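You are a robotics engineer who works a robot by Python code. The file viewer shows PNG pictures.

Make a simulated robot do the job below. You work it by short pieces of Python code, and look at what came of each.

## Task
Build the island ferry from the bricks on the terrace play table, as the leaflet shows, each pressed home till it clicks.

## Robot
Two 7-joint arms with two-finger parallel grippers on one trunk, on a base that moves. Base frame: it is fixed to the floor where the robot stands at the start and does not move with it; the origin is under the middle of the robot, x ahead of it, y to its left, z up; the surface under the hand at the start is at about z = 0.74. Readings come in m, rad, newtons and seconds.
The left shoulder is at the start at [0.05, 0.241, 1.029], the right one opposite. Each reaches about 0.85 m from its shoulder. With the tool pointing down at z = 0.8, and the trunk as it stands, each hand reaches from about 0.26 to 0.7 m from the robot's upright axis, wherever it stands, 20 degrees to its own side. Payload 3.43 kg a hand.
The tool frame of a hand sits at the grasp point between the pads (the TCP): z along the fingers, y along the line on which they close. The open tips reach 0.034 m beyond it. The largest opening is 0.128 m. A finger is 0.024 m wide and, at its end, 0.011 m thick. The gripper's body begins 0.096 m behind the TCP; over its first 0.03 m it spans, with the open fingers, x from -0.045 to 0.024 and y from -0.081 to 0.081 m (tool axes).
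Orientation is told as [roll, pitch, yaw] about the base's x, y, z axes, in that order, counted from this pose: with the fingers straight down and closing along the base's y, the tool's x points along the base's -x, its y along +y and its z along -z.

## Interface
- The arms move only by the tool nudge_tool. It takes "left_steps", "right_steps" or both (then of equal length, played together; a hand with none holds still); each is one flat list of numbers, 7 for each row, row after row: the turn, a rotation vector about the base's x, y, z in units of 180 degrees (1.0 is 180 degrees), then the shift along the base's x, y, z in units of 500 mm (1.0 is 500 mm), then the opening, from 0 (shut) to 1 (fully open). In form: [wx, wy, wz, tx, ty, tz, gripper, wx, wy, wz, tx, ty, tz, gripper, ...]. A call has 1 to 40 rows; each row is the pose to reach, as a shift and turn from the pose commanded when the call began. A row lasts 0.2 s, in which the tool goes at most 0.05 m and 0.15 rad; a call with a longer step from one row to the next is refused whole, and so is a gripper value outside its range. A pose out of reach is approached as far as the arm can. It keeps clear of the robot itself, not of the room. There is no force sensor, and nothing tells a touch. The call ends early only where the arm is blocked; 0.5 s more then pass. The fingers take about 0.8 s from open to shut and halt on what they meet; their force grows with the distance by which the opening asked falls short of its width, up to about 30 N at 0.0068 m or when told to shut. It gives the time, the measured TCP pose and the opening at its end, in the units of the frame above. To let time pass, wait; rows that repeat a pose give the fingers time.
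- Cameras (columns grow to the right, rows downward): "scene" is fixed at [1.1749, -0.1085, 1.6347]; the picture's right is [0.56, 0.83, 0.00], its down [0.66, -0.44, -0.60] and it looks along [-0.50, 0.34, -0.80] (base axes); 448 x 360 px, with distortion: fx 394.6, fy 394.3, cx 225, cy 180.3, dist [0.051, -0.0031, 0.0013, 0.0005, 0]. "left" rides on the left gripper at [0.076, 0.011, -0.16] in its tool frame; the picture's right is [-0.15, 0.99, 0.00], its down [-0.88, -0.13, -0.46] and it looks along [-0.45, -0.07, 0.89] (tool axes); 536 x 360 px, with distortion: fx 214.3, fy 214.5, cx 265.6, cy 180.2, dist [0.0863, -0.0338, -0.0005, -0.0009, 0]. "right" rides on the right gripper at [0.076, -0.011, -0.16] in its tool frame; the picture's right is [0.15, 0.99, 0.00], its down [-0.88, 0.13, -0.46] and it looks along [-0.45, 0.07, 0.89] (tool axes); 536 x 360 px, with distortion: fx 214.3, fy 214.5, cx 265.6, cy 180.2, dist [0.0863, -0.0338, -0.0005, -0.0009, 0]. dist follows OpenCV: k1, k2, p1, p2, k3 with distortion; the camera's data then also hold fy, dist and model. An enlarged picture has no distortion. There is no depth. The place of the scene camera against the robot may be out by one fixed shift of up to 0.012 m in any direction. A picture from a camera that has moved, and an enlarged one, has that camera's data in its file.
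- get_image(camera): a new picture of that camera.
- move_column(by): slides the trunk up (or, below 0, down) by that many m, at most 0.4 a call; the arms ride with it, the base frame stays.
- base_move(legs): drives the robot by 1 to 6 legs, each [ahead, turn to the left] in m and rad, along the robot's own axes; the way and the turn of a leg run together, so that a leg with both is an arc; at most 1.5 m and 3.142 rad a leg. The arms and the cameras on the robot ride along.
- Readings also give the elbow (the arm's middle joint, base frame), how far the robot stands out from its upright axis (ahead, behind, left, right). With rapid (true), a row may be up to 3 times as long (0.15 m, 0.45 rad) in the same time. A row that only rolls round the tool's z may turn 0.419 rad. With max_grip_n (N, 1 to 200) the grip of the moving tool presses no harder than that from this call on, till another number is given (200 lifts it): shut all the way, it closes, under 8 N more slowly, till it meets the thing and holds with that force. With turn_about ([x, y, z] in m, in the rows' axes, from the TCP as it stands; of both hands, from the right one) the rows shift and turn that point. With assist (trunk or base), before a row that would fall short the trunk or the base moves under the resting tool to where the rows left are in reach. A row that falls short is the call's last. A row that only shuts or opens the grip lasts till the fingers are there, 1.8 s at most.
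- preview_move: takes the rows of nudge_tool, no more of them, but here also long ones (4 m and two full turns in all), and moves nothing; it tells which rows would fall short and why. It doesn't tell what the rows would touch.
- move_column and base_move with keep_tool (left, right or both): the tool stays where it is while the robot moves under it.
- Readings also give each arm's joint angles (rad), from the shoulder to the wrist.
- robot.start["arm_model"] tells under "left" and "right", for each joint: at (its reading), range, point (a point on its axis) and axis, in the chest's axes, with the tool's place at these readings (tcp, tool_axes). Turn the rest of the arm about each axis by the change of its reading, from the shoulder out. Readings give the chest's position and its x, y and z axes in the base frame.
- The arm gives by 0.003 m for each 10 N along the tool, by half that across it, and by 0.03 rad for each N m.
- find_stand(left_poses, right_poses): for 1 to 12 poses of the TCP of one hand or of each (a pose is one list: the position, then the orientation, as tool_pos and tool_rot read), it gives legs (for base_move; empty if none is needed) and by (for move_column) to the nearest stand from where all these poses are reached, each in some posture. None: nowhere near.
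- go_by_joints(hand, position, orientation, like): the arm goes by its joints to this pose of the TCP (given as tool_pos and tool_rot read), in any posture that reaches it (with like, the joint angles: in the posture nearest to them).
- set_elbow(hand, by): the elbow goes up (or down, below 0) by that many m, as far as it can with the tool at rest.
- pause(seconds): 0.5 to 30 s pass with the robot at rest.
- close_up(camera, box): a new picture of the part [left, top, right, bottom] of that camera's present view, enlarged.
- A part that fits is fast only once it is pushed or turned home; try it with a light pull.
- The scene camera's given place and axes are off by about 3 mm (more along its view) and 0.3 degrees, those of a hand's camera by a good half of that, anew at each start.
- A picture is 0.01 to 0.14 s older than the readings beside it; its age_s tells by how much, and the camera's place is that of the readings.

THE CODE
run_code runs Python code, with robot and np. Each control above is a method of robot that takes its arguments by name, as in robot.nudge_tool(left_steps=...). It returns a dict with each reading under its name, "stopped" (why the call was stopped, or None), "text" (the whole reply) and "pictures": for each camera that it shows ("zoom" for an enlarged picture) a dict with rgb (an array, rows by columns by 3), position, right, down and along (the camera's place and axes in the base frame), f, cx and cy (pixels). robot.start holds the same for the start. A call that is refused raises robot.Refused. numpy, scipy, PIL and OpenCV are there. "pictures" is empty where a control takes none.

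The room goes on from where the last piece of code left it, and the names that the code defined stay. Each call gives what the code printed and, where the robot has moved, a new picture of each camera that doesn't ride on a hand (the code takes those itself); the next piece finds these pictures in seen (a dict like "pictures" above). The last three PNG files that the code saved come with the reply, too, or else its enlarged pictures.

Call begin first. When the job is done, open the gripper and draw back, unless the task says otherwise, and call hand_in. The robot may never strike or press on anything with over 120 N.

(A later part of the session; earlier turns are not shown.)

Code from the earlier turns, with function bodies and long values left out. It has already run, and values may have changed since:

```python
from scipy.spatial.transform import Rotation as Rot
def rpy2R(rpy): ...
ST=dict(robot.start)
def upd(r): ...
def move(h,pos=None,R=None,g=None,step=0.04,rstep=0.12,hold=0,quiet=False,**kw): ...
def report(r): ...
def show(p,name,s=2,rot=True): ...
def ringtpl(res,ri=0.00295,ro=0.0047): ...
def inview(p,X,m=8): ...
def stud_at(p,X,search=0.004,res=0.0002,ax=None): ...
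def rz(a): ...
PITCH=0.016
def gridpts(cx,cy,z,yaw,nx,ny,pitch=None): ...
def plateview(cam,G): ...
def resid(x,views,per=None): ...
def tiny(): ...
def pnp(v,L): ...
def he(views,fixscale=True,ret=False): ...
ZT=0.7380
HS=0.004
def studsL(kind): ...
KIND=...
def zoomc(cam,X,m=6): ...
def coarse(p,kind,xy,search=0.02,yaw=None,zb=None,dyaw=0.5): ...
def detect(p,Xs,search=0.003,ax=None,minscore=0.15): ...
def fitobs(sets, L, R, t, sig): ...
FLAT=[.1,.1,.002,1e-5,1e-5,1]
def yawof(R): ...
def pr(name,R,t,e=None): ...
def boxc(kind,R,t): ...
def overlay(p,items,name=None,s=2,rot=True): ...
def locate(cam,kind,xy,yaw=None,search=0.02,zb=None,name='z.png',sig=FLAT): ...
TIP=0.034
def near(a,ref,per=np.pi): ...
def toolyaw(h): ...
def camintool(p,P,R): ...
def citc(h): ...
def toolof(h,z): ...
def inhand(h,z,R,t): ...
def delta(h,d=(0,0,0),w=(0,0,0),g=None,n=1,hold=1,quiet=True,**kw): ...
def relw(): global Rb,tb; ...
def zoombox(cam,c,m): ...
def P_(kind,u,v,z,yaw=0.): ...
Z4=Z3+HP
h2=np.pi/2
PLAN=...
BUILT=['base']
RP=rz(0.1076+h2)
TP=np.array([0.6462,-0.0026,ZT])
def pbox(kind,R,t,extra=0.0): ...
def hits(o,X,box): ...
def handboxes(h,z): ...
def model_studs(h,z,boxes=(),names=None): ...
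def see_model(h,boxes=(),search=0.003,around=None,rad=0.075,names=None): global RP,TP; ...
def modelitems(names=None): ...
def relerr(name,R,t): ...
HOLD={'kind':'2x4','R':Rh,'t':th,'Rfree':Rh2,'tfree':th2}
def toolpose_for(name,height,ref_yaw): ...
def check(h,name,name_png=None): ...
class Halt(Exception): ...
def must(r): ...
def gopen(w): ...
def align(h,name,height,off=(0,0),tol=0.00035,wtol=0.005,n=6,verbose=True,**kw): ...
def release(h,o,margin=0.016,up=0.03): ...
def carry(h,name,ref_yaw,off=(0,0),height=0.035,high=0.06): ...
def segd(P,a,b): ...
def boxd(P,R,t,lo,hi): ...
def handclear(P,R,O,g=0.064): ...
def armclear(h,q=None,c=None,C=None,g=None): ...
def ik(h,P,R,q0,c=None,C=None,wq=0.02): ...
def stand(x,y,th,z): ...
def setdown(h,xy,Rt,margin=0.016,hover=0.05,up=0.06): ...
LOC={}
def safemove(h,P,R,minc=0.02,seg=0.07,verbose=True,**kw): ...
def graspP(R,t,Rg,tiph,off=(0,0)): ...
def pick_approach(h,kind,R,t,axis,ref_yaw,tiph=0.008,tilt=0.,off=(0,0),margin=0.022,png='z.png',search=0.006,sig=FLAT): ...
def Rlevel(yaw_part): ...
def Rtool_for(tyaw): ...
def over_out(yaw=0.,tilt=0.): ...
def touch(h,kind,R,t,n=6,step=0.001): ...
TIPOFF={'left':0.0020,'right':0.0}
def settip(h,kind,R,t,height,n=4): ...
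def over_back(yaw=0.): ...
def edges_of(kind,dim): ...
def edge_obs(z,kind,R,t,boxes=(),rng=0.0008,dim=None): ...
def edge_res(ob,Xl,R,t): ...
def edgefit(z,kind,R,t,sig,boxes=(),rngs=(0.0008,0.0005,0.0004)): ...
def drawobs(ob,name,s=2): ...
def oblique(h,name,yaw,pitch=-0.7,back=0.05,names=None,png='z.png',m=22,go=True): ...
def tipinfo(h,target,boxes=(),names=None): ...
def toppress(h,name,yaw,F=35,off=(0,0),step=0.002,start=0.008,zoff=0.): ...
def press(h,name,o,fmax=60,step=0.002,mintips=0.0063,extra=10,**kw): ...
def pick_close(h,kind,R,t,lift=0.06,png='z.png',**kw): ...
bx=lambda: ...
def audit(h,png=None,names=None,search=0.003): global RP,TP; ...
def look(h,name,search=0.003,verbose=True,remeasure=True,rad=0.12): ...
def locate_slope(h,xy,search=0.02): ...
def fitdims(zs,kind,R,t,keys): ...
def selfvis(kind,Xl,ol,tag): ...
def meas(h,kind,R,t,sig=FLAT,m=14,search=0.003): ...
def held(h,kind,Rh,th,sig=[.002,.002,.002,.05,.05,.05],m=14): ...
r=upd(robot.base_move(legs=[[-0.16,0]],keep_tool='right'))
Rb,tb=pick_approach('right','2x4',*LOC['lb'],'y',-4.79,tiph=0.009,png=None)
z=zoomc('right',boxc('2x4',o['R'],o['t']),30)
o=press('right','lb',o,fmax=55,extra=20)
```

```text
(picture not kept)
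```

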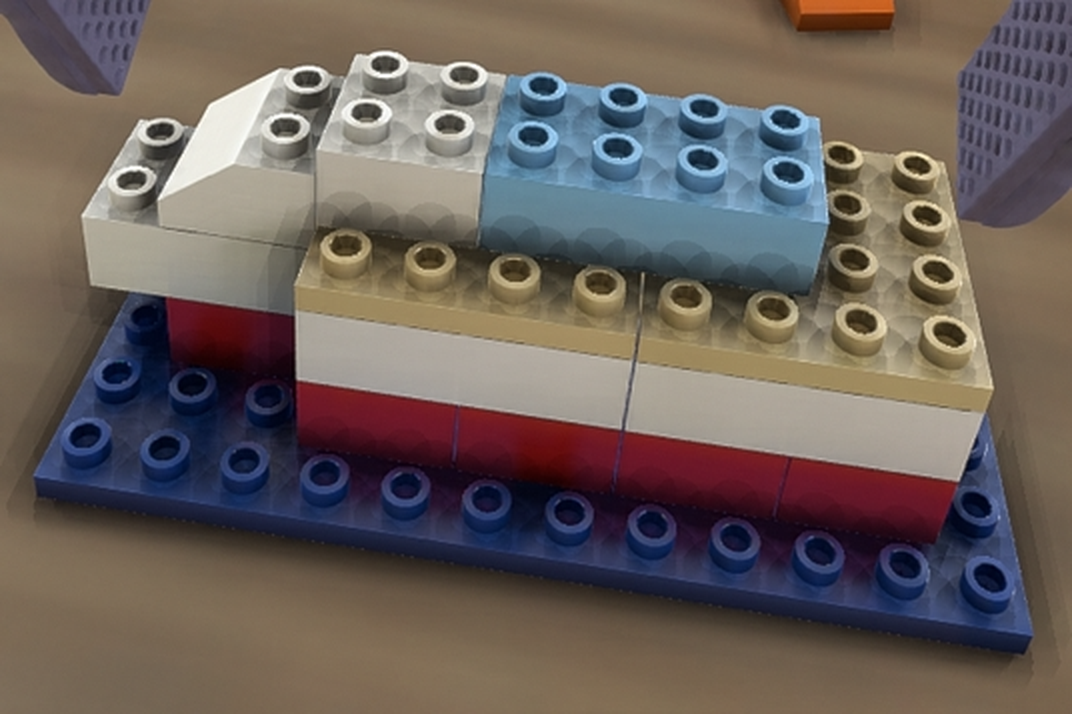

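```python
tiny()
safemove('right',[0.64,-0.05,0.91],rpy2R([0,0,-1.3]),verbose=False)
r=upd(robot.base_move(legs=[[0.155,0]]));report(r);print(r['robot x, y, heading'],r['right_tool_pos'],r['stopped'])
safemove('right',[0.82,-0.05,0.88],rpy2R([0,0,-2.8]),verbose=False)
safemove('right',[0.825,-0.058,0.83],rpy2R([0,0,-2.9]))
cands,z=locate_slope('right',[0.828,-0.058])
print([(round(yawof(R),3),t) for R,t in cands])
R_,t_=[c for c in cands if c[0][0,0]<0][0]
R_,t_,e,z=meas('right','slope',R_,t_);pr('os',R_,t_,e);overlay(z,[('slope',R_,t_)],'z.png',1.3);LOC['os']=(R_,t_)
```

```text
[0.1222, 0.2551, 0.49] [0.7756, 0.0239, 0.9098] None
right [0.826, -0.0567, 0.8296] [0.0, -0.01, -2.899] q [1.281, 1.131, -1.405, 0.878, -1.602, 1.428, -0.014] elbow [0.5334, -0.102, 1.1133] clear [0.378 0.386 0.358 0.447 0.16  0.107]
peak 0.59 peak 0.42 dist 0.01596997182214171
[(np.float64(-2.756), array([ 0.8268, -0.056 ,  0.738 ])), (np.float64(0.385), array([ 0.8416, -0.05  ,  0.738 ]))]
os t [826.63 -56.39 737.39] rpy [ 0.     -0.     -2.7569] n 259 med 0.042 max 0.43
at 1005 s; pictures: scene, t.png, z.png
```

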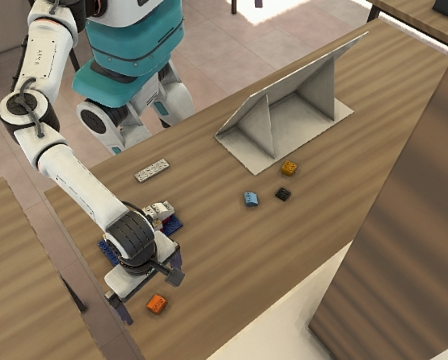

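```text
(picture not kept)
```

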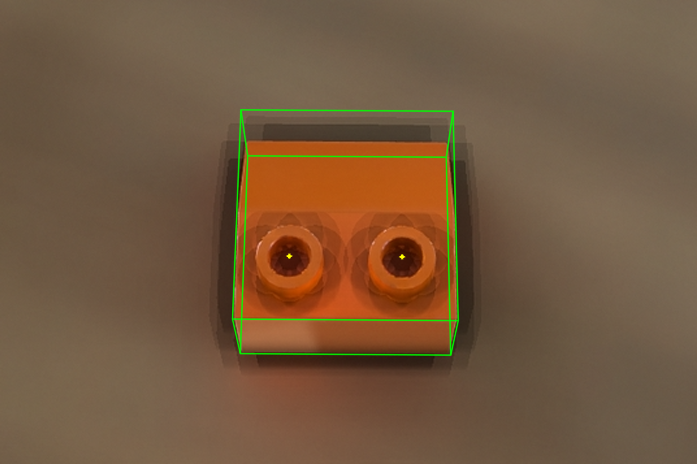

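```python
tiny()
BIAS=0.0002
Rb,tb=pick_approach('right','slope',*LOC['os'],'y',-2.76,tiph=0.0085,png=None,off=(-0.0015,0))
pick_close('right','slope',Rb,tb,png=None,lift=0.08)
safemove('right',[0.76,-0.065,0.92],Rtool_for(-2.0),verbose=False)
o=carry('right','os',-1.46,off=(-0.002,0),height=0.028,high=0.055)
o=align('right','os',0.008,off=(-0.002,0),tol=0.0008,n=2)
o=align('right','os',0.007,off=(-0.0003,0),tol=0.0005)
o=look('right','os')
z=zoomc('right',boxc('slope',o['R'],o['t']),35);overlay(z,modelitems(['t1','lb']),'z.png',1.0);
```

```text
right [0.8271, -0.0553, 0.8279] [0.002, 0.0, -2.761] q [1.274, 1.133, -1.401, 0.881, -1.604, 1.414, -0.15] elbow [0.5335, -0.1071, 1.1096] clear [0.379 0.386 0.364 0.448 0.161 0.107]
before closing t [-1.45 -0.08 42.81] rpy [ 3.1399  0.0018 -3.1367] n 261 med 0.032 max 0.39
part [826.9 -56.  736.3] clear [0.369 0.375 0.368 0.441 0.161 0.106] q [1.183, 1.075, -1.405, 0.791, -1.576, 1.316, -0.197]
closed gap 0.0307 t [-1.53 -0.08 43.04] rpy [ 3.1399  0.0017 -3.1365] n 203 med 0.061 max 0.26
change on lifting: mm [-0.48  0.24  1.58] mrad [-4.1  9.5 -1. ] gap 0.0307
lifted t [-2.18  0.09 44.77] rpy [ 3.14    0.0011 -3.1359] n 203 med 0.030 max 0.30
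os d(mm) [ 1.5  -1.65 55.82] w(mrad) [-4.4 -1.6 -3.1] tips 65.34 | model n 34/34 med 0.14 z 737.8 | held n 203 med 0.04 inhand [-1.76 -0.1  43.51]
NOT aligned 2 os d [-2.52 -0.29 28.3 ] w [10.   1.  -1.1] inhand [-1.66 -0.07 43.3 ]
aligned 2 os d [-2.51  0.1   7.29] w [-1.2 -0.1  2.7] inhand [-1.92 -0.02 44.06]
aligned 1 os d [-0.47 -0.36  7.  ] w [-1.5 -0.4  0.3] inhand [-2.04  0.02 44.44]
os d(mm) [-0.34 -0.37  7.38] w(mrad) [-1.4 -0.5  2.3] tips 17.49 | model n 24/24 med 0.07 z 737.7 | held n 190 med 0.07 inhand [-1.92 -0.   44.11]
at 1021 s; pictures: scene, t.png, z.png
```

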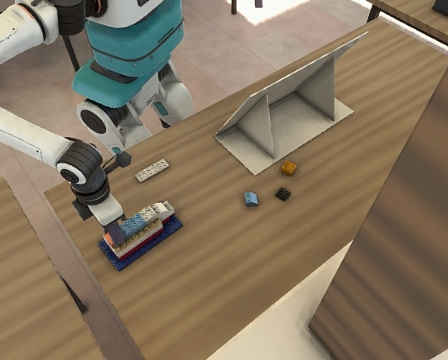

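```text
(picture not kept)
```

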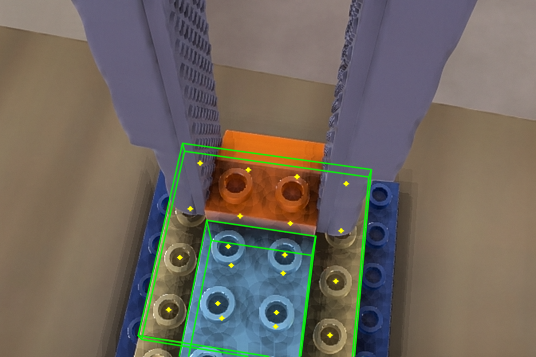

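```python
tiny()
HOLD['t']=np.array([-0.0017,-0.00005,0.0435]);HOLD['sz']=0.0003
delta('right',RP@np.array([0,0.0003,0]));o=look('right','os')
o=press('right','os',o,fmax=40,step=0.0015,extra=24)
assert o['home']
release('right',o);BUILT.append('os')
delta('right',[0,0,0.025])
safemove('right',[0.61,-0.03,0.885],rpy2R([0,-0.45,0.11]),verbose=False,g=1.0)
audit('right')
z=zoomc('right',[RP@np.array([x,0.016,Z4+0.005])+TP for x in(-0.085,-0.02)],14);show(z,'z1.png',1.5)
```

```text
os d(mm) [-0.13  0.01  7.96] w(mrad) [-1.1  0.7  3.4] tips 17.51 | model n 24/24 med 0.07 z 737.2 | held n 186 med 0.07 inhand [-1.71 -0.04 43.55]
os d(mm) [-0.23  0.11  5.18] w(mrad) [-1.   0.1  4.3] tips 14.85 | model n 24/24 med 0.05 z 738.9 | held n 187 med 0.08 inhand [-1.79 -0.04 43.67]
0N:3.67(-0.2,0.3) 3N:2.85(-0.5,0.0) 7N:2.68(-0.4,-0.0) 11N:2.49(-0.4,-0.0) 16N:2.33(-0.4,-0.0) 16N:0.83(-0.5,-0.0) 17N:-0.38(-0.5,0.0) 22N:-0.35(-0.4,0.1) 26N:-0.48(-0.5,0.0) 31N:-0.53(-0.4,0.0)
home end w [-1.2  3.   4.4] tips 8.82 inhand [-1.54 -0.12 43.35]
base:+0.00(n15,0.05) t1:+0.02(n4,0.03) t2:+0.06(n4,0.01) ws:+0.22(n2,0.05) w6:+0.13(n4,0.02) lb:+0.14(n8,0.03) os:+0.14(n2,0.06)
at 1035 s; pictures: scene, t.png, z1.png
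```

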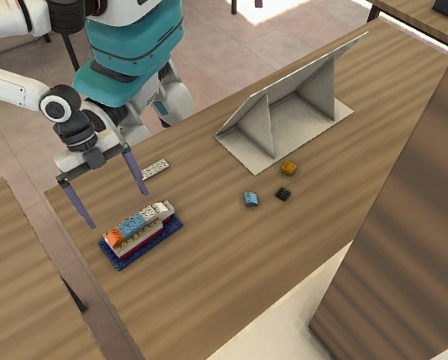

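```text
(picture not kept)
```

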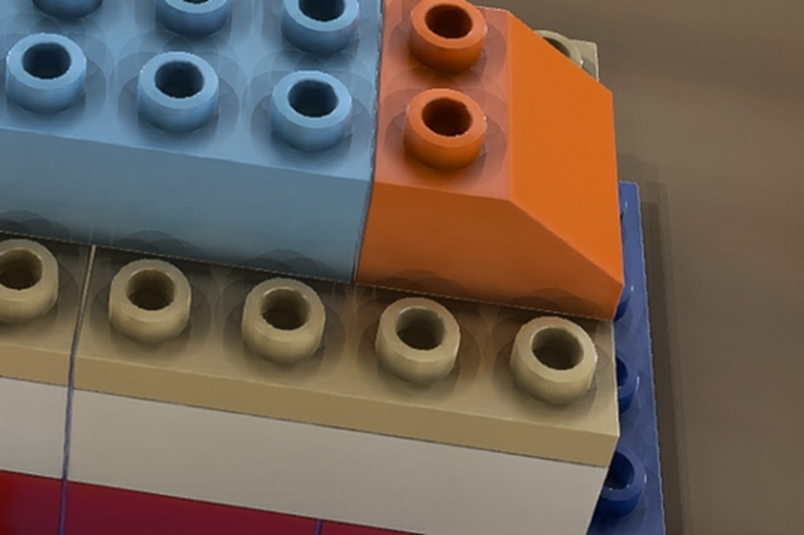

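```python
tiny()
safemove('right',[0.60,0.04,0.92],rpy2R([0,0,-1.0]),verbose=False)
r=upd(robot.base_move(legs=[[-0.08,0]],keep_tool='right'));report(r);print(r['robot x, y, heading'],r['right_tool_pos'],r['stopped'])
safemove('right',[0.49,0.11,0.89],rpy2R([0,0,-1.5]),verbose=False)
Rb,tb=pick_approach('right','p2x6',*LOC['wp'],'y',-1.5,tiph=0.0035,png=None)
Rb,tb=settip('right','p2x6',Rb,tb,0.0009)
pick_close('right','p2x6',Rb,tb,png=None,lift=0.07)
safemove('right',[0.52,0.08,0.915],Rtool_for(-1.46),verbose=False)
o=carry('right','wp',-1.46,height=0.02,high=0.05)
o=align('right','wp',0.007,tol=0.0004,wtol=0.003)
o=look('right','wp')
z=zoomc('right',boxc('p2x6',o['R'],o['t']),25);overlay(z,modelitems(['t1','t2','ws']),'z.png',1.2);
```

```text
[0.0517, 0.2187, 0.492] [0.5987, 0.0386, 0.9199] None
right [0.4779, 0.1169, 0.827] [-0.002, -0.005, -1.497] q [1.117, 1.26, -1.405, 2.257, -1.847, 1.456, -0.154] elbow [0.4373, -0.1767, 1.1067] clear [0.461 0.221 0.148 0.551 0.5   0.464]
before closing t [-0.21 -0.69 37.14] rpy [-3.139  -0.0005  3.14  ] n 12 med 0.041 max 0.08
part [477.  115.3 738.5] clear [0.458 0.209 0.136 0.547 0.499 0.464] q [1.072, 1.232, -1.525, 2.19, -1.957, 1.325, -0.143]
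tip height 0.75
closed gap 0.0309 t [-0.25 -0.07 35.78] rpy [-3.1369 -0.0004 -3.1412] n 12 med 0.069 max 0.15
change on lifting: mm [ 0.02 -0.    0.  ] mrad [-0.6  0.   0.6] gap 0.0309
lifted t [-0.26 -0.06 35.84] rpy [-3.1369 -0.     -3.1412] n 12 med 0.041 max 0.13
wp d(mm) [-0.59 -0.7  48.26] w(mrad) [-4.   5.8  3.6] tips 50.16 | model n 20/21 med 0.09 z 738.8 | held n 12 med 0.04 inhand [-0.3  -0.05 35.9 ]
aligned 2 wp d [-0.4  -0.47 19.31] w [ 0.6 -5.7  0.8] inhand [-0.29 -0.06 35.9 ]
NOT aligned 6 wp d [-0.43  0.64  6.98] w [-0.3 -3.  -0.2] inhand [-0.29 -0.06 35.9 ]
wp d(mm) [-0.4   0.69  7.03] w(mrad) [-0.2 -3.  -0.5] tips 8.92 | model n 15/16 med 0.10 z 737.4 | held n 12 med 0.06 inhand [-0.28 -0.06 35.9 ]
at 1061 s; pictures: scene, t.png, z.png
```

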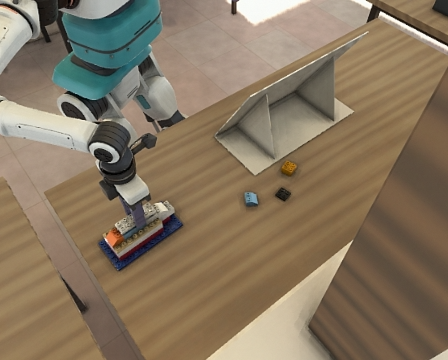

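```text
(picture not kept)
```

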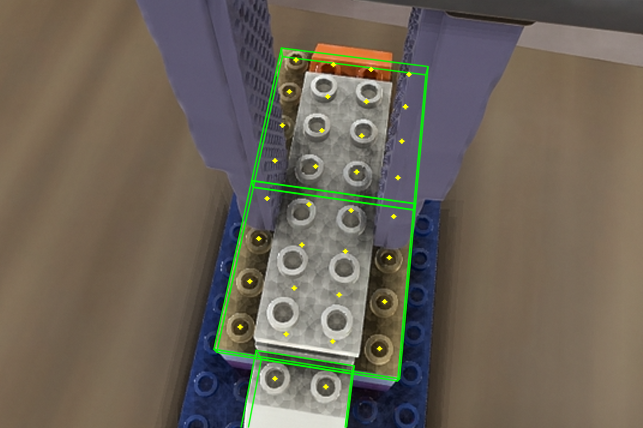

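```python
tiny()
delta('right',RP@np.array([0.0002,-0.0005,-0.001]));o=look('right','wp')
assert np.abs(o['d'][:2]).max()<0.0008
o=press('right','wp',o,fmax=62,step=0.0025,mintips=-0.001)
release('right',o);BUILT.append('wp')
delta('right',[0,0,0.015])
z=zoomc('right',boxc('p2x6',o['R'],o['t']),25);show(z,'z.png',1.0)
```

```text
wp d(mm) [ 0.34 -0.13  6.15] w(mrad) [ 0.9 -4.5 -0.9] tips 8.04 | model n 16/16 med 0.13 z 737.2 | held n 12 med 0.04 inhand [-0.28 -0.06 35.88]
wp d(mm) [ 0.17 -0.13  5.17] w(mrad) [ 1.5 -3.2 -0.9] tips 7.07 | model n 16/16 med 0.09 z 738.7 | held n 12 med 0.05 inhand [-0.29 -0.05 35.89]
4N:3.75(0.0,-0.1) 12N:3.70(-0.1,-0.1) 20N:3.45(-0.1,-0.1) 28N:3.36(-0.1,-0.1) 36N:3.14(-0.1,-0.1) 43N:2.92(-0.1,-0.1) 51N:2.86(-0.1,-0.1) 50N:0.12(-0.1,-0.2) 59N:0.28(-0.1,-0.2)
home end w [-4.7 -1.6 -2.1] tips 2.12 inhand [-0.33 -0.07 35.84]
at 1070 s; pictures: scene, t.png, z.png
```

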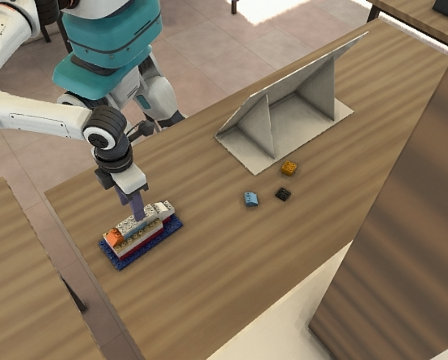

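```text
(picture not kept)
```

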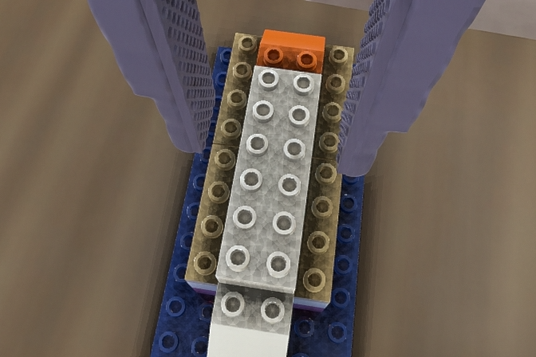

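```python
tiny()
safemove('right',[0.64,0.0,0.90],rpy2R([0,0,0.11]),verbose=False)
toppress('right','wp',0.11,F=60,step=0.003)
toppress('right','wp',0.11,F=36,step=0.003,off=(0.032,0))
toppress('right','wp',0.11,F=36,step=0.003,off=(-0.032,0))
safemove('right',[0.59,-0.005,0.88],rpy2R([0,-0.55,0.11]),verbose=False,g=1.0)
audit('right','z.png')
```

```text
start [ 0.09 -0.59  8.05] 21
0N:5.05 -1N:1.66 9N:1.67 19N:1.63 28N:1.59 39N:1.61 48N:1.55 58N:1.57 68N:1.54 xy [ 0.3 -0.7]
start [0.62 0.06 7.77] 20
0N:4.90 0N:1.82 10N:1.68 20N:1.65 29N:1.61 39N:1.55 xy [ 0.8 -0.3]
start [0.27 0.16 8.42] 19
0N:5.43 -1N:2.10 7N:1.64 17N:1.61 27N:1.53 37N:1.62 xy [1.  0.4]
base:+0.00(n17,0.04) w5:+0.25(n1,0.01) t1:-0.01(n4,0.04) t2:+0.08(n4,0.01) ws:+0.31(n2,0.03) os:+0.11(n2,0.10) wp:+0.07(n12,0.04)
at 1106 s; pictures: scene, t.png, z.png
```

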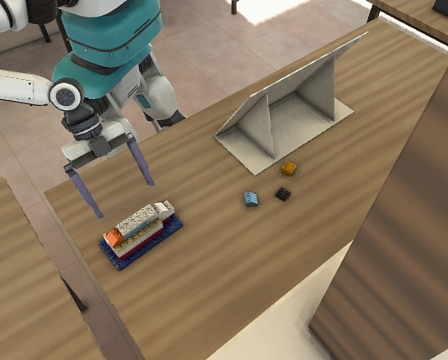

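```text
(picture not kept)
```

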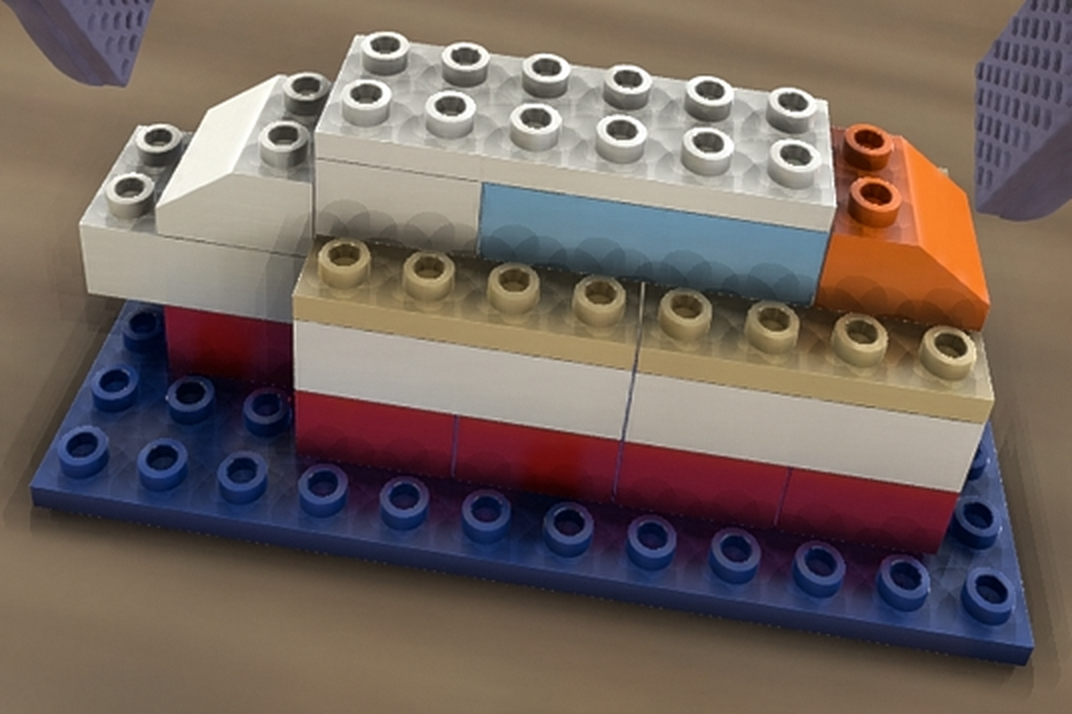

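```python
tiny()
safemove('right',[0.65,0.10,0.92],rpy2R([0,0,-1.2]),verbose=False)
r=upd(robot.base_move(legs=[[0.08,0]]));report(r);print(r['robot x, y, heading'],r['right_tool_pos'],r['stopped'])
safemove('right',[0.72,0.26,0.87],rpy2R([0,0,-1.9]),verbose=False,g=0.6)
safemove('right',[0.718,0.28,0.835],rpy2R([0,0,-1.9]))
cands,z=locate_slope('right',[0.718,0.283])
print([(round(yawof(R),3),t) for R,t in cands])
R_,t_=[c for c in cands if c[0][1,0]>0][0]
R_,t_,e,z=meas('right','slope',R_,t_,m=20);pr('ls',R_,t_,e);overlay(z,[('slope',R_,t_)],'z.png',1.3);LOC['ls']=(R_,t_)
```

```text
[0.1188, 0.2559, 0.486] [0.7222, 0.1391, 0.919] None
right [0.7174, 0.2799, 0.8328] [0.0, 0.0, -1.9] q [1.248, 0.71, -1.332, 1.395, -1.812, 1.553, -0.096] elbow [0.575, 0.0127, 1.082] clear [0.28  0.082 0.026 0.398 0.252 0.21 ]
peak 0.69 peak 0.67 dist 0.01592984620139191
[(np.float64(1.073), array([0.7192, 0.2894, 0.738 ])), (np.float64(-2.068), array([0.7116, 0.2754, 0.738 ]))]
ls t [719.06 288.92 736.91] rpy [0.    0.    1.082] n 280 med 0.051 max 0.27
at 1116 s; pictures: scene, t.png, z.png
```

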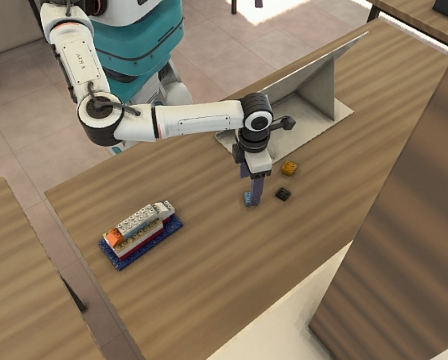

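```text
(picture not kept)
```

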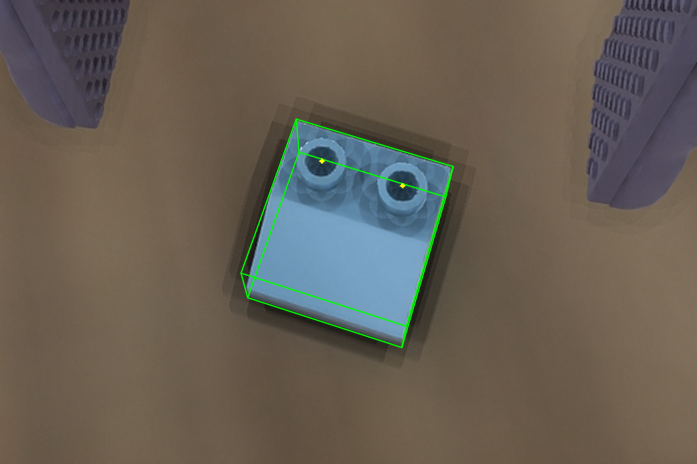

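```python
tiny()
def pick_approach(h,kind,R,t,axis,ref_yaw,tiph=0.008,tilt=0.,off=(0,0),margin=0.022,png='z.png',search=0.006,sig=FLAT,hover=0.055):
    nx,ny,_=KIND[kind];wd=(nx if axis=='x' else ny)*PITCH
    per=h2 if (nx==ny and kind!='slope') else np.pi
    def tyaw(R,ref): return near(yawof(R)+(h2 if axis=='x' else 0),ref,per)
    ty=tyaw(R,ref_yaw);Rg=rpy2R([0,tilt,ty])
    delta(h,g=gopen(wd+margin),hold=0)
    safemove(h,graspP(R,np.r_[t[:2],ZT],Rg,hover,off),Rg)
    for hh in [min(hover,0.034),tiph+0.004,tiph,tiph]:
        R,t,e,z=meas(h,kind,R,t,search=search,sig=sig);P,Rt=toolof(h,z);search=0.004
        Rg=rpy2R([0,tilt,tyaw(R,ty)]);tgt=graspP(R,t,Rg,hh,off)
        w=Rot.from_matrix(Rg@Rt.T).as_rotvec();w[np.abs(w)<0.003]=0
        q,_,_=ik(h,tgt,Rg,ST[h+'_joint angles'])
        if armclear(h,q).min()<0.012: print(armclear(h,q));raise Halt('clearance')
        must(delta(h,tgt-P,w,n=int(np.ceil(np.linalg.norm(tgt-P)/0.015))))
    R,t,e,z=meas(h,kind,R,t,m=25,sig=sig);Rh,th=inhand(h,z,R,t);pr('before closing',Rh,th,e);print('part',np.round(t*1000,1),'clear',armclear(h),'q',ST[h+'_joint angles'])
    if png: overlay(z,[(kind,R,t)],png,1.0)
    return R,t
safemove('right',[0.735,0.275,0.806],rpy2R([0,0,-2.06]))
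Rb,tb=pick_approach('right','slope',*LOC['ls'],'y',-2.06,tiph=0.005,png=None,off=(-0.002,0),hover=0.032)
pick_close('right','slope',Rb,tb,png=None,lift=0.025)
safemove('right',[0.75,0.22,0.82],Rtool_for(-2.0),verbose=False)
safemove('right',[0.72,0.13,0.93],Rtool_for(-1.5),verbose=False)
o=carry('right','ls',-1.46,height=0.02,high=0.045)
o=align('right','ls',0.007,tol=0.0004)
o=look('right','ls')
z=zoomc('right',boxc('slope',o['R'],o['t']),35);overlay(z,modelitems(['wp','ws']),'z.png',1.1);
```

```text
right [0.7343, 0.2753, 0.808] [0.003, -0.005, -2.062] q [1.215, 0.679, -1.335, 1.283, -1.84, 1.501, -0.007] elbow [0.5724, 0.0209, 1.0722] clear [0.27  0.088 0.055 0.399 0.234 0.193]
right [0.7195, 0.2869, 0.8037] [-0.004, 0.0, -2.06] q [1.201, 0.67, -1.339, 1.335, -1.847, 1.501, 0.049] elbow [0.5749, 0.0248, 1.0667] clear [0.268 0.068 0.038 0.399 0.25  0.209]
before closing t [ 1.97  0.4  38.63] rpy [-3.1396 -0.0038  0.0009] n 237 med 0.049 max 0.21
part [718.3 287.8 737.9] clear [0.265 0.062 0.049 0.403 0.252 0.211] q [1.159, 0.66, -1.354, 1.311, -1.873, 1.445, 0.044]
closed gap 0.0307 t [ 1.8  -0.03 38.88] rpy [-3.1397 -0.0036  0.0014] n 184 med 0.032 max 0.39
change on lifting: mm [0.01 0.03 0.08] mrad [-0.   3.7  0.2] gap 0.0307
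lifted t [ 1.84 -0.02 38.81] rpy [-3.1397 -0.0031  0.0013] n 184 med 0.062 max 0.36
ls d(mm) [ 0.92 -0.61 45.09] w(mrad) [-4.8 -2.7  5.5] tips 49.69 | model n 28/29 med 0.10 z 738.7 | held n 176 med 0.06 inhand [ 1.96 -0.01 38.61]
aligned 2 ls d [-0.26 -0.23 19.4 ] w [ 0.4 -0.   0.9] inhand [ 1.96 -0.02 38.62]
aligned 1 ls d [0.09 0.   7.61] w [ 0.3 -0.2  0.1] inhand [ 2.02 -0.03 38.49]
ls d(mm) [ 0.19 -0.01  7.68] w(mrad) [-0.1  1.4 -0.2] tips 12.19 | model n 25/27 med 0.09 z 738.8 | held n 184 med 0.03 inhand [ 2.01 -0.03 38.51]
at 1131 s; pictures: scene, t.png, z.png
```

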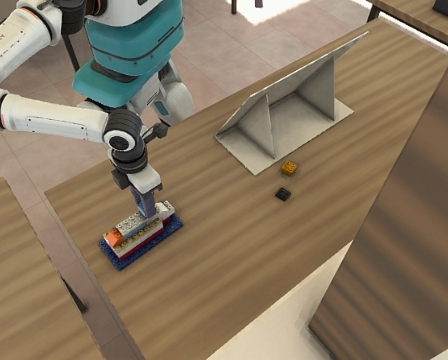

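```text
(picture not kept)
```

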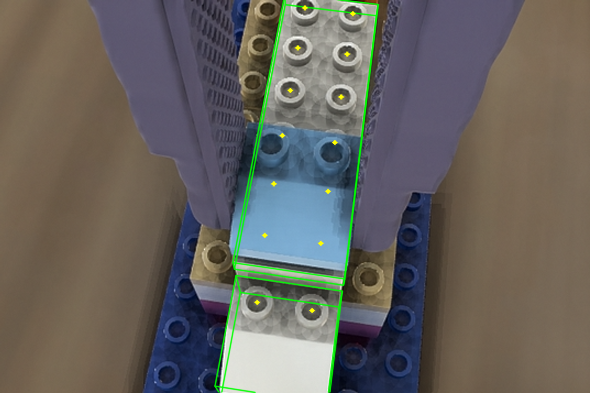

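```python
tiny()
o=press('right','ls',o,fmax=40,step=0.0015,extra=24,mintips=0.001)
assert o['home']
release('right',o);BUILT.append('ls')
delta('right',[0,0,0.02])
z=zoomc('right',boxc('slope',RP@PLAN['ls']['R'],RP@PLAN['ls']['t']+TP),30);show(z,'z.png',1)
R_,t_=LOC['am']
for yw,tl in [(1.966,-0.45),(1.966,-0.6),(-1.176,0.45),(0.395-np.pi,-0.2)]:
    Rg=rpy2R([0,tl,yw])
    for hh in(0.006,0.034):
        P=graspP(R_,t_,Rg,hh);q,e1,e2=ik('right',P,Rg,[1.3,0.5,-1.4,1.0,-1.8,1.4,near(-2.0-yw,0,2*np.pi)]);print(yw,tl,hh,np.round(q,2),round(e1,4),armclear('right',q,g=0.025))
```

```text
ls d(mm) [0.08 0.01 5.13] w(mrad) [0.4 1.7 0.3] tips 9.63 | model n 25/27 med 0.12 z 739.2 | held n 184 med 0.03 inhand [ 2.01 -0.03 38.5 ]
-1N:3.23(-0.8,0.4) 2N:2.46(-0.6,-0.2) 6N:2.32(-0.4,-0.3) 9N:1.72(-0.5,-0.3) 8N:0.18(-0.5,-0.3) 11N:-0.38(-0.5,-0.3) 15N:-0.79(-0.5,-0.3) 20N:-0.77(-0.5,-0.3) 25N:-0.81(-0.6,-0.3)
home end w [-3.6 -0.6 -1.1] tips 3.6 inhand [ 2.06 -0.05 38.41]
1.966 -0.45 0.006 [ 1.12  0.44 -1.24  1.   -1.59  1.21  2.09] 0.0 [0.201 0.055 0.021 0.403 0.225 0.194]
1.966 -0.45 0.034 [ 1.16  0.47 -1.24  1.06 -1.58  1.25  2.14] 0.0 [0.208 0.058 0.026 0.398 0.225 0.194]
1.966 -0.6 0.006 [ 1.05  0.48 -1.15  0.98 -1.48  1.18  1.95] 0.0 [0.216 0.082 0.021 0.41  0.213 0.186]
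1.966 -0.6 0.034 [ 1.08  0.51 -1.15  1.05 -1.48  1.21  2.01] 0.0 [0.224 0.082 0.026 0.405 0.213 0.186]
-1.176 0.45 0.006 [ 1.12  0.44 -1.24  1.   -1.59  1.21 -1.05] 0.0 [0.201 0.055 0.021 0.403 0.225 0.191]
-1.176 0.45 0.034 [ 1.16  0.47 -1.23  1.06 -1.58  1.25 -1.  ] 0.0 [0.208 0.058 0.026 0.398 0.225 0.191]
-2.746592653589793 -0.2 0.006 [ 1.32 -0.14 -1.43  0.13 -1.71  1.49  0.37] 0.002 [ 0.097 -0.007  0.049  0.448  0.223  0.175]
-2.746592653589793 -0.2 0.034 [ 1.37 -0.14 -1.42  0.13 -1.7   1.56  0.37] 0.0011 [0.101 0.014 0.05  0.446 0.219 0.172]
at 1140 s; pictures: scene, t.png, z.png
```

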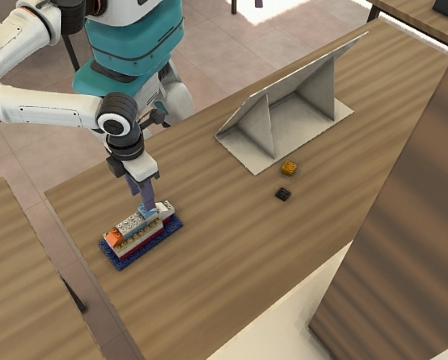

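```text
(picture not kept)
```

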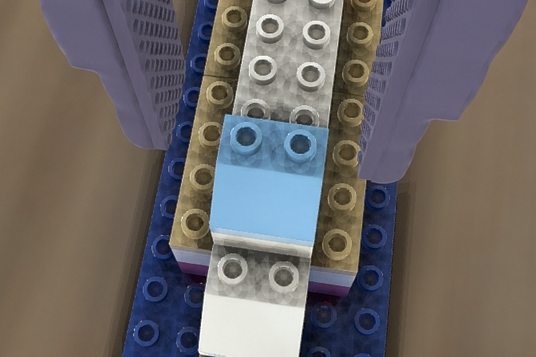

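```python
tiny()
safemove('right',[0.75,0.15,0.92],rpy2R([0,0,-2.9]),verbose=False)
safemove('right',[0.76,0.22,0.88],rpy2R([0,-0.3,-4.317]),verbose=False)
safemove('right',[0.735,0.37,0.83],rpy2R([0,-0.55,-4.317]))
R_,t_,e,z=meas('right','2x2',*LOC['am'],search=0.006,m=60);pr('am',R_,t_,e);overlay(z,[('2x2',R_,t_)],'z1.png',1.2)
Rb,tb=pick_approach('right','2x2',R_,t_,'y',-4.317,tiph=0.004,tilt=-0.55,png='z.png',margin=0.016,hover=0.036)
```

```text
right [0.7359, 0.3721, 0.8288] [0.004, -0.547, 1.966] q [1.145, 0.59, -1.141, 1.016, -1.456, 1.312, 1.944] elbow [0.5727, 0.0474, 1.0521] clear [0.245 0.128 0.07  0.401 0.186 0.157]
am t [694.54 440.99 735.58] rpy [-0.      0.      0.4029] n 301 med 0.105 max 0.62
right [0.7004, 0.4226, 0.8113] [-0.006, -0.553, 1.979] q [1.117, 0.506, -1.176, 1.065, -1.508, 1.227, 2.047] elbow [0.5673, 0.0693, 1.036] clear [0.22  0.074 0.026 0.403 0.218 0.189]
before closing t [ 5.85  0.2  42.76] rpy [ 2.5983 -0.0022 -1.571 ] n 252 med 0.051 max 0.49
part [693.7 439.7 737.8] clear [0.214 0.07  0.02  0.408 0.221 0.191] q [1.077, 0.478, -1.192, 1.011, -1.524, 1.176, 2.019]
at 1155 s; pictures: scene, t.png, z1.png, z.png
```

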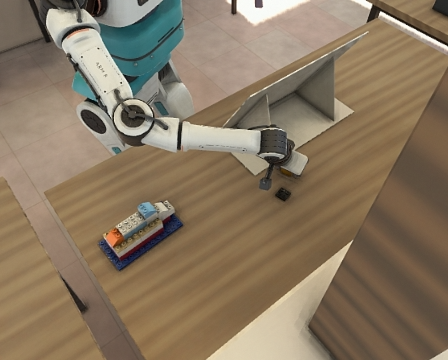

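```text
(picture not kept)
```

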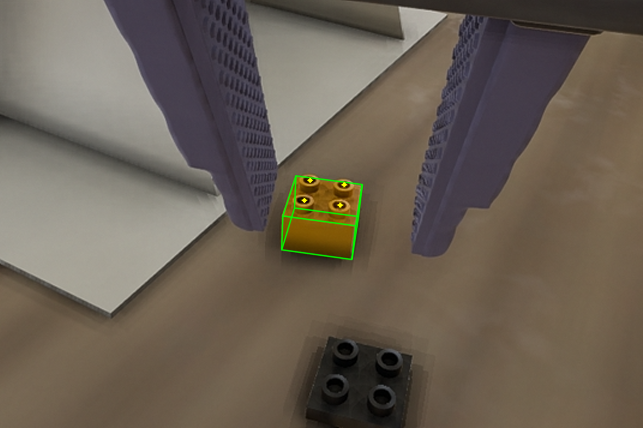

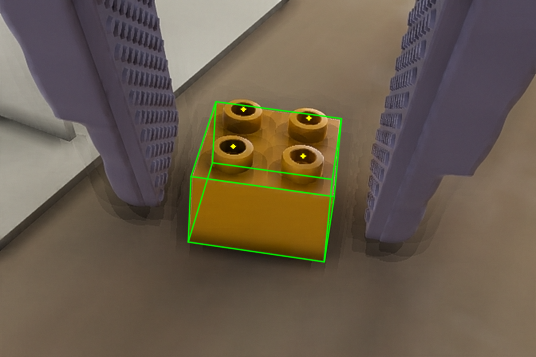

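```python
tiny()
pick_close('right','2x2',Rb,tb,png=None,lift=0.035)
safemove('right',[0.735,0.36,0.83],Rtool_for(-4.317),verbose=False)
safemove('right',[0.77,0.21,0.83],Rtool_for(-4.317),verbose=False)
R_,t_,z=setdown('right',[0.76,0.23],Rtool_for(-4.317))
safemove('right',[0.77,0.21,0.86],rpy2R([0,0,-3.0]),verbose=False)
Rb,tb=pick_approach('right','2x2',R_,t_,'y',-2.75,tiph=0.006,png=None)
pick_close('right','2x2',Rb,tb,png=None,lift=0.08)
safemove('right',[0.74,0.10,0.945],Rtool_for(-1.8),verbose=False)
o=carry('right','am',-1.46,height=0.02,high=0.05)
o=align('right','am',0.007,tol=0.0004)
o=look('right','am')
z=zoomc('right',boxc('2x2',o['R'],o['t']),35);overlay(z,modelitems(['wp','ls']),'z.png',1.1);
```

```text
closed gap 0.0307 t [ 5.56 -0.08 42.45] rpy [ 2.5989  0.0024 -1.5642] n 189 med 0.046 max 0.37
change on lifting: mm [-1.13  0.13  2.08] mrad [ -2.3 -13.   -2. ] gap 0.0307
lifted t [ 4.59 -0.   44.57] rpy [ 2.5996  0.0027 -1.5641] n 183 med 0.078 max 0.32
set down 2x2 t [761.47 230.93 737.43] rpy [0.     0.     0.3895] n 263 med 0.058 max 0.44
right [0.7625, 0.2321, 0.826] [0.003, -0.001, -2.753] q [1.251, 0.763, -1.323, 1.25, -1.796, 1.524, 0.565] elbow [0.5724, -0.0021, 1.0836] clear [0.297 0.14  0.085 0.401 0.209 0.154]
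before closing t [ 0.53  0.17 40.24] rpy [-3.1415  0.0006 -0.0014] n 278 med 0.068 max 0.49
part [760.6 229.9 737.5] clear [0.29  0.131 0.101 0.406 0.211 0.157] q [1.173, 0.74, -1.342, 1.199, -1.826, 1.424, 0.548]
closed gap 0.0309 t [ 0.09 -0.   40.34] rpy [-3.1413  0.0009 -0.0025] n 223 med 0.051 max 0.26
change on lifting: mm [-0.56  0.23  1.8 ] mrad [-5.   8.5  0.7] gap 0.0309
lifted t [-0.52  0.12 42.02] rpy [-3.1413  0.0012  0.0011] n 221 med 0.070 max 0.34
am d(mm) [ 1.49 -1.43 51.62] w(mrad) [-0.9  3.9  4.6] tips 58.32 | model n 29/31 med 0.14 z 738.1 | held n 223 med 0.06 inhand [-0.07 -0.02 40.7 ]
aligned 1 am d [-0.21 -0.1  20.89] w [-3.9  0.5  1.7] inhand [ 0.12 -0.02 40.23]
aligned 1 am d [-0.2   0.1   7.07] w [-2.8 -0.9  1.1] inhand [ 0.18 -0.03 40.1 ]
am d(mm) [-0.16  0.12  7.03] w(mrad) [-2.6 -0.2  1. ] tips 13.11 | model n 22/22 med 0.15 z 738.0 | held n 223 med 0.03 inhand [ 0.18 -0.03 40.09]
at 1186 s; pictures: scene, t.png, z.png
```

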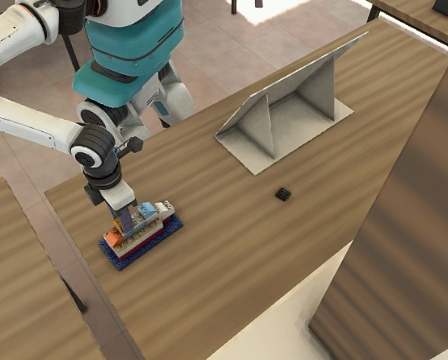

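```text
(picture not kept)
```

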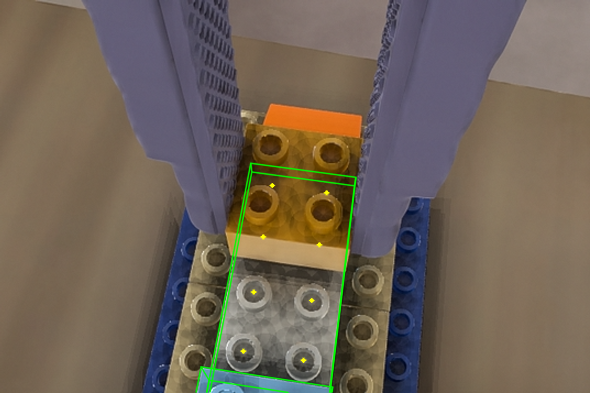

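```python
tiny()
HOLD['t']=np.array([0.00015,-0.00002,0.0402]);HOLD['sz']=0.0005
o=press('right','am',o,fmax=40,step=0.0015,extra=24,mintips=0.001)
assert o['home']
release('right',o);BUILT.append('am')
delta('right',[0,0,0.015])
toppress('right','am',-1.46,F=28,step=0.003)
safemove('right',[0.76,0.15,0.92],rpy2R([0,0,-2.4]),verbose=False,g=0.45)
safemove('right',[0.765,0.33,0.83],rpy2R([0,0,-2.84]))
Rb,tb=pick_approach('right','p2x2',*LOC['bk'],'y',-2.84,tiph=0.0035,png='z.png',hover=0.04,margin=0.018)
```

```text
am d(mm) [ 0.2  -0.03  5.27] w(mrad) [ 3.1 -5.7 -7.4] tips 10.99 | model n 22/22 med 0.16 z 737.6 | held n 223 med 0.04 inhand [ 0.29 -0.04 39.72]
-1N:3.10(-0.1,0.2) 2N:2.55(-0.5,0.1) 5N:2.13(-0.5,0.0) 10N:2.10(-0.5,0.1) 14N:1.73(-0.5,0.0) 12N:-0.37(-0.5,0.0) 15N:-0.97(-0.5,0.0) 20N:-1.00(-0.5,0.0) 25N:-1.01(-0.5,0.0) 30N:-1.00(-0.5,0.1)
home end w [-0.9 -3.6 -4.7] tips 5.06 inhand [ 0.2  -0.03 40.06]
start [0.41 0.65 8.07] 27
1N:5.52 1N:2.50 9N:1.63 18N:1.59 29N:1.64 xy [0.3 0.5]
right [0.7657, 0.3278, 0.8293] [-0.002, -0.005, -2.831] q [1.265, 0.454, -1.241, 0.972, -1.899, 1.573, 0.653] elbow [0.5783, 0.0939, 1.0718] clear [0.204 0.09  0.068 0.39  0.199 0.145]
right [0.7506, 0.3728, 0.8148] [0.003, -0.003, -2.847] q [1.264, 0.321, -1.264, 0.862, -1.925, 1.538, 0.7] elbow [0.5719, 0.1337, 1.0678] clear [0.165 0.051 0.073 0.395 0.211 0.157]
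before closing t [ 0.44 -0.06 37.96] rpy [-3.1416  0.0013 -0.0056] n 247 med 0.106 max 0.48
part [751.  372.2 737.7] clear [0.157 0.038 0.074 0.401 0.211 0.156] q [1.216, 0.293, -1.279, 0.789, -1.939, 1.461, 0.661]
at 1214 s; pictures: scene, t.png, z.png
```

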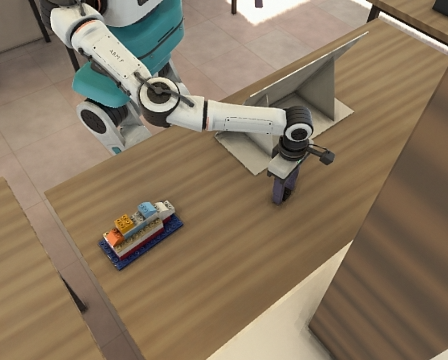

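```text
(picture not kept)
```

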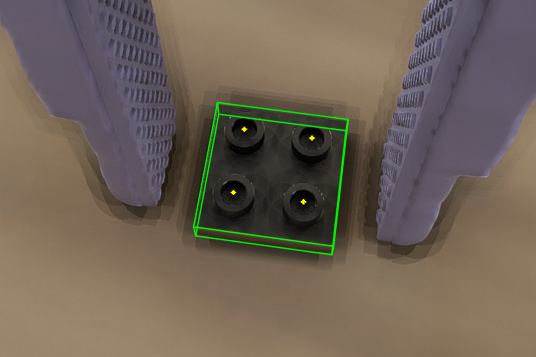

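```python
tiny()
Rb,tb,hs=touch('right','p2x2',Rb,tb,8)
h_touch=np.mean(hs[-2:]);old=TIPOFF['right'];TIPOFF['right']=h_touch
delta('right',[0,0,0.0022])
Rb,tb=settip('right','p2x2',Rb,tb,0.0008);TIPOFF['right']=old
pick_close('right','p2x2',Rb,tb,png='z.png',lift=0.04)
```

```text
tip heights [4.36 3.22 2.06 1.2  1.25 1.23]
tip height 0.92
closed gap 0.0306 t [-0.22 -0.1  35.46] rpy [3.1405 0.002  0.0023] n 195 med 0.104 max 0.40
change on lifting: mm [-0.5   0.14  2.  ] mrad [ 0.  19.5  1.2] gap 0.0306
lifted t [-1.14  0.12 38.16] rpy [3.1405 0.0016 0.0026] n 195 med 0.081 max 0.38
at 1221 s; pictures: scene, t.png, z.png
```

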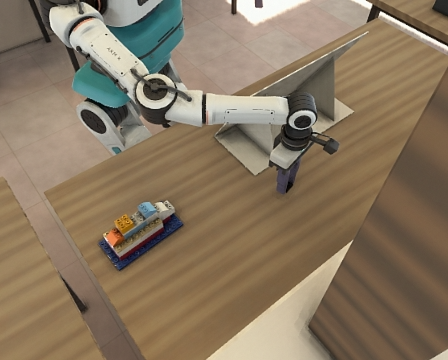

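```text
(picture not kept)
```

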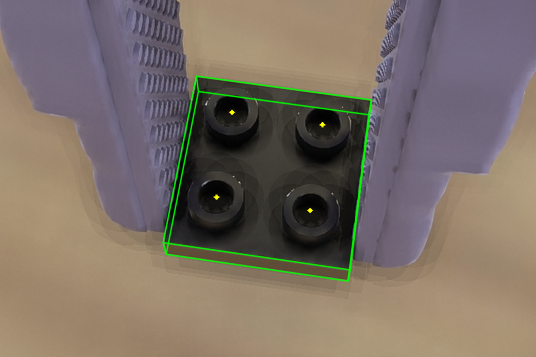

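```python
tiny()
HOLD['t']=np.array([-0.00044,-0.00005,0.0361]);HOLD['sz']=0.0001
safemove('right',[0.78,0.24,0.84],Rtool_for(-2.6),verbose=False)
safemove('right',[0.74,0.10,0.95],Rtool_for(-1.8),verbose=False)
o=carry('right','bk',-1.46,height=0.02,high=0.045)
o=align('right','bk',0.007,tol=0.0004)
o=look('right','bk')
z=zoomc('right',boxc('p2x2',o['R'],o['t']),22);overlay(z,modelitems(['am']),'z.png',1.3);
```

```text
bk d(mm) [ 1.24  0.94 41.99] w(mrad) [-2.5  2.9  2.6] tips 44.20 | model n 29/30 med 0.12 z 736.7 | held n 195 med 0.08 inhand [-0.43 -0.03 36.21]
NOT aligned 2 bk d [-1.06 -0.04 20.07] w [ 5.1 -3.3  0.7] inhand [-0.45 -0.03 36.22]
aligned 2 bk d [-0.06  0.15  6.46] w [-0.2  4.6 -1.3] inhand [-0.45 -0.04 36.22]
bk d(mm) [-0.06  0.15  6.5 ] w(mrad) [-1.   4.5 -0.8] tips 8.71 | model n 28/28 med 0.16 z 738.3 | held n 196 med 0.06 inhand [-0.45 -0.04 36.21]
at 1230 s; pictures: scene, t.png, z.png
```

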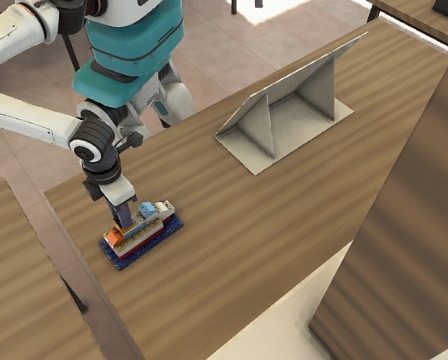

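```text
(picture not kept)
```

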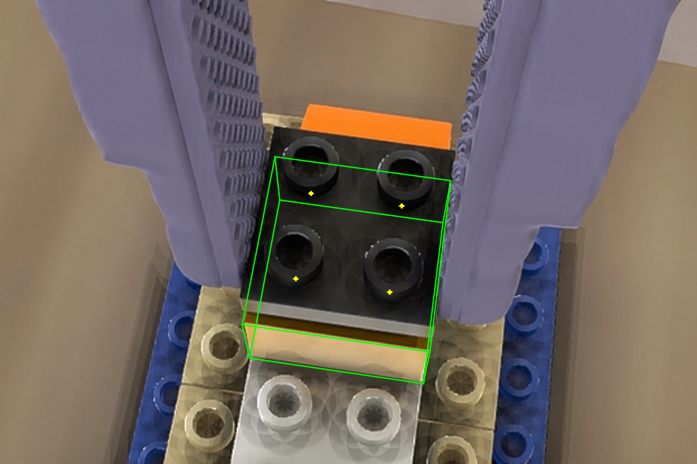

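```python
tiny()
delta('right',RP@np.array([-0.0003,-0.0001,0]))
o=press('right','bk',o,fmax=36,step=0.0015,extra=24,mintips=-0.002)
assert o['home']
release('right',o);BUILT.append('bk')
delta('right',[0,0,0.015])
toppress('right','bk',-1.46,F=28,step=0.003)
safemove('right',[0.64,0.0,0.93],rpy2R([0,0,-0.6]),verbose=False)
safemove('right',[0.60,-0.005,0.905],rpy2R([0,-0.45,0.11]),verbose=False,g=1.0)
audit('right','z.png')
```

```text
bk d(mm) [-0.73 -0.6   5.41] w(mrad) [-0.9  4.  -0.7] tips 7.63 | model n 27/28 med 0.12 z 738.5 | held n 196 med 0.06 inhand [-0.46 -0.04 36.22]
1N:3.91(-0.6,-0.4) 5N:3.40(-0.1,0.1) 8N:3.04(-0.2,0.0) 13N:2.95(-0.1,0.1) 15N:1.95(-0.2,0.1) 14N:0.11(-0.1,0.0) 19N:0.16(-0.1,0.0) 24N:0.17(-0.1,0.0) 29N:0.08(-0.1,0.0)
home end w [-3.   1.4 -4.7] tips 2.28 inhand [-0.43 -0.06 36.2 ]
start [-0.38  0.21  7.88] 26
2N:5.53 1N:2.06 9N:1.47 19N:1.45 29N:1.60 xy [-0.5 -0. ]
base:+0.00(n15,0.04) t1:-0.01(n4,0.04) t2:+0.16(n4,0.05) ws:+0.32(n1,0.03) os:+0.10(n1,0.01) wp:+0.28(n4,0.07) ls:+0.29(n2,0.02) bk:+0.08(n4,0.05)
at 1252 s; pictures: scene, t.png, z.png
```

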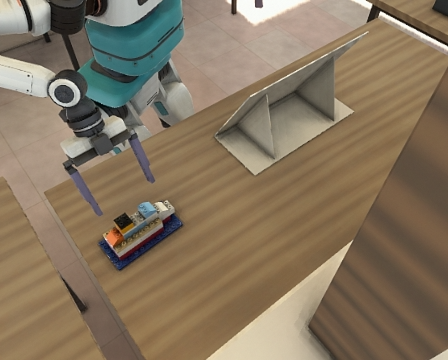

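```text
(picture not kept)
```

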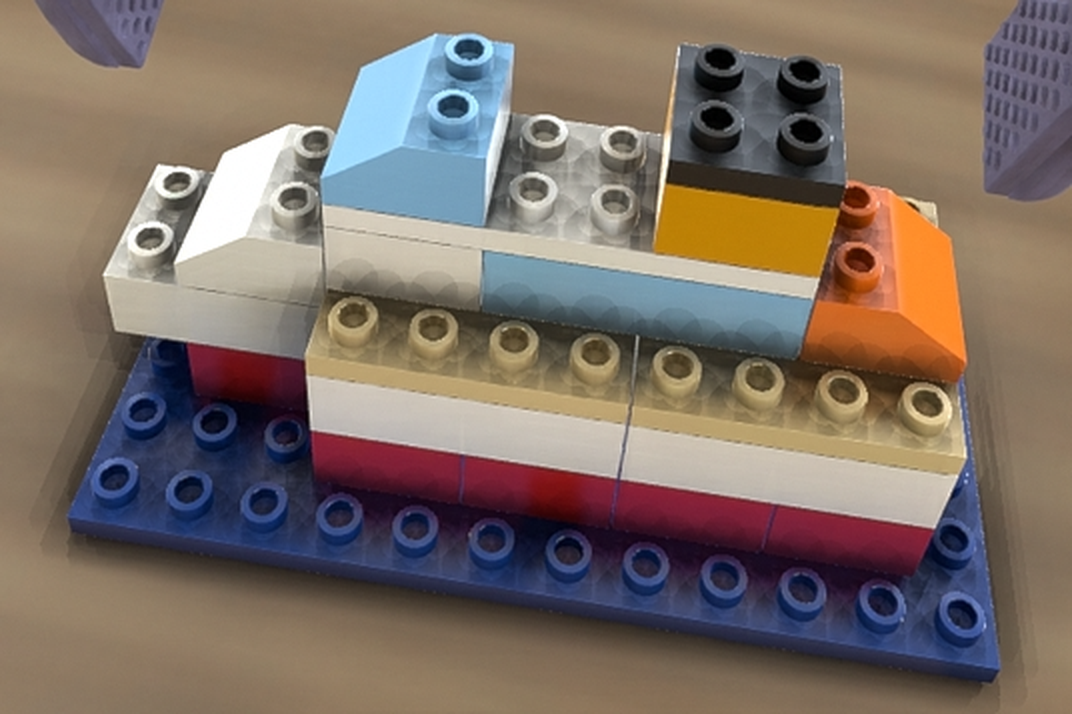

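```python
tiny()
safemove('right',[0.64,0.02,0.94],rpy2R([0,0,-1.46]),verbose=False)
def toppress2(h,name,yaw,F,off):
    T=PLAN[name];k=T['kind'];target=T['t']+np.r_[off,KIND[k][2]+HS];bx=[]
    Rg=rpy2R([0,0,near(yawof(RP),yaw,h2)])
    P=RP@target+TP;safemove(h,[P[0],P[1],0.905],Rg,verbose=False);delta(h,g=0.0,hold=0)
    top=0.905-TIP-P[2]
    for hh in [top,top,0.02,0.008,0.008]:
        z,e,n=see_model(h,bx,0.004);Pt,Rt=toolof(h,z);d=RP.T@(Pt+Rt[:,2]*TIP-TP)-target
        w=Rot.from_matrix(Rg@Rt.T).as_rotvec();w[np.abs(w)<0.003]=0
        must(delta(h,RP@(np.array([0,0,hh])-d),w,n=4))
    def ti():
        z,e,n=see_model(h,bx,0.004);Pt,Rt=toolof(h,z);return RP.T@(Pt+Rt[:,2]*TIP-TP)-target
    d0=ti();cmd=0;log=[];print(name,'start',np.round(d0*1000,2))
    while True:
        r=delta(h,[0,0,-0.0025]);cmd+=0.0025;d=ti();over=cmd-(d0[2]-d[2]);log.append(f'{over/0.0003:.0f}N:{d[2]*1000:.2f}')
        if over/0.0003>F or r['stopped'] or d[2]<-0.001: break
    print(' '.join(log),'xy',np.round(d[:2]*1000,1))
    must(delta(h,[0,0,over+0.002],n=2));must(delta(h,[0,0,0.905-ST[h+'_tool_pos'][2]],n=4))
toppress2('right','ls',-1.46,24,(-0.004,0))
toppress2('right','ws',-1.46,24,(-0.0005,0))
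toppress2('right','os',-1.46,24,(0.0005,0))
```

```text
ls start [0.   0.95 7.66]
-0N:5.05 -1N:2.39 4N:1.22 13N:1.54 21N:1.55 30N:1.52 xy [-0.1  0.8]
ws start [0.03 0.23 7.67]
1N:5.48 1N:2.99 3N:1.18 11N:1.08 20N:1.04 28N:0.93 xy [0.2 0.2]
os start [-0.22  0.3   8.07]
1N:5.78 0N:3.16 5N:2.00 12N:1.64 21N:1.78 29N:1.75 xy [-0.1 -0. ]
at 1295 s; pictures: scene, t.png
```

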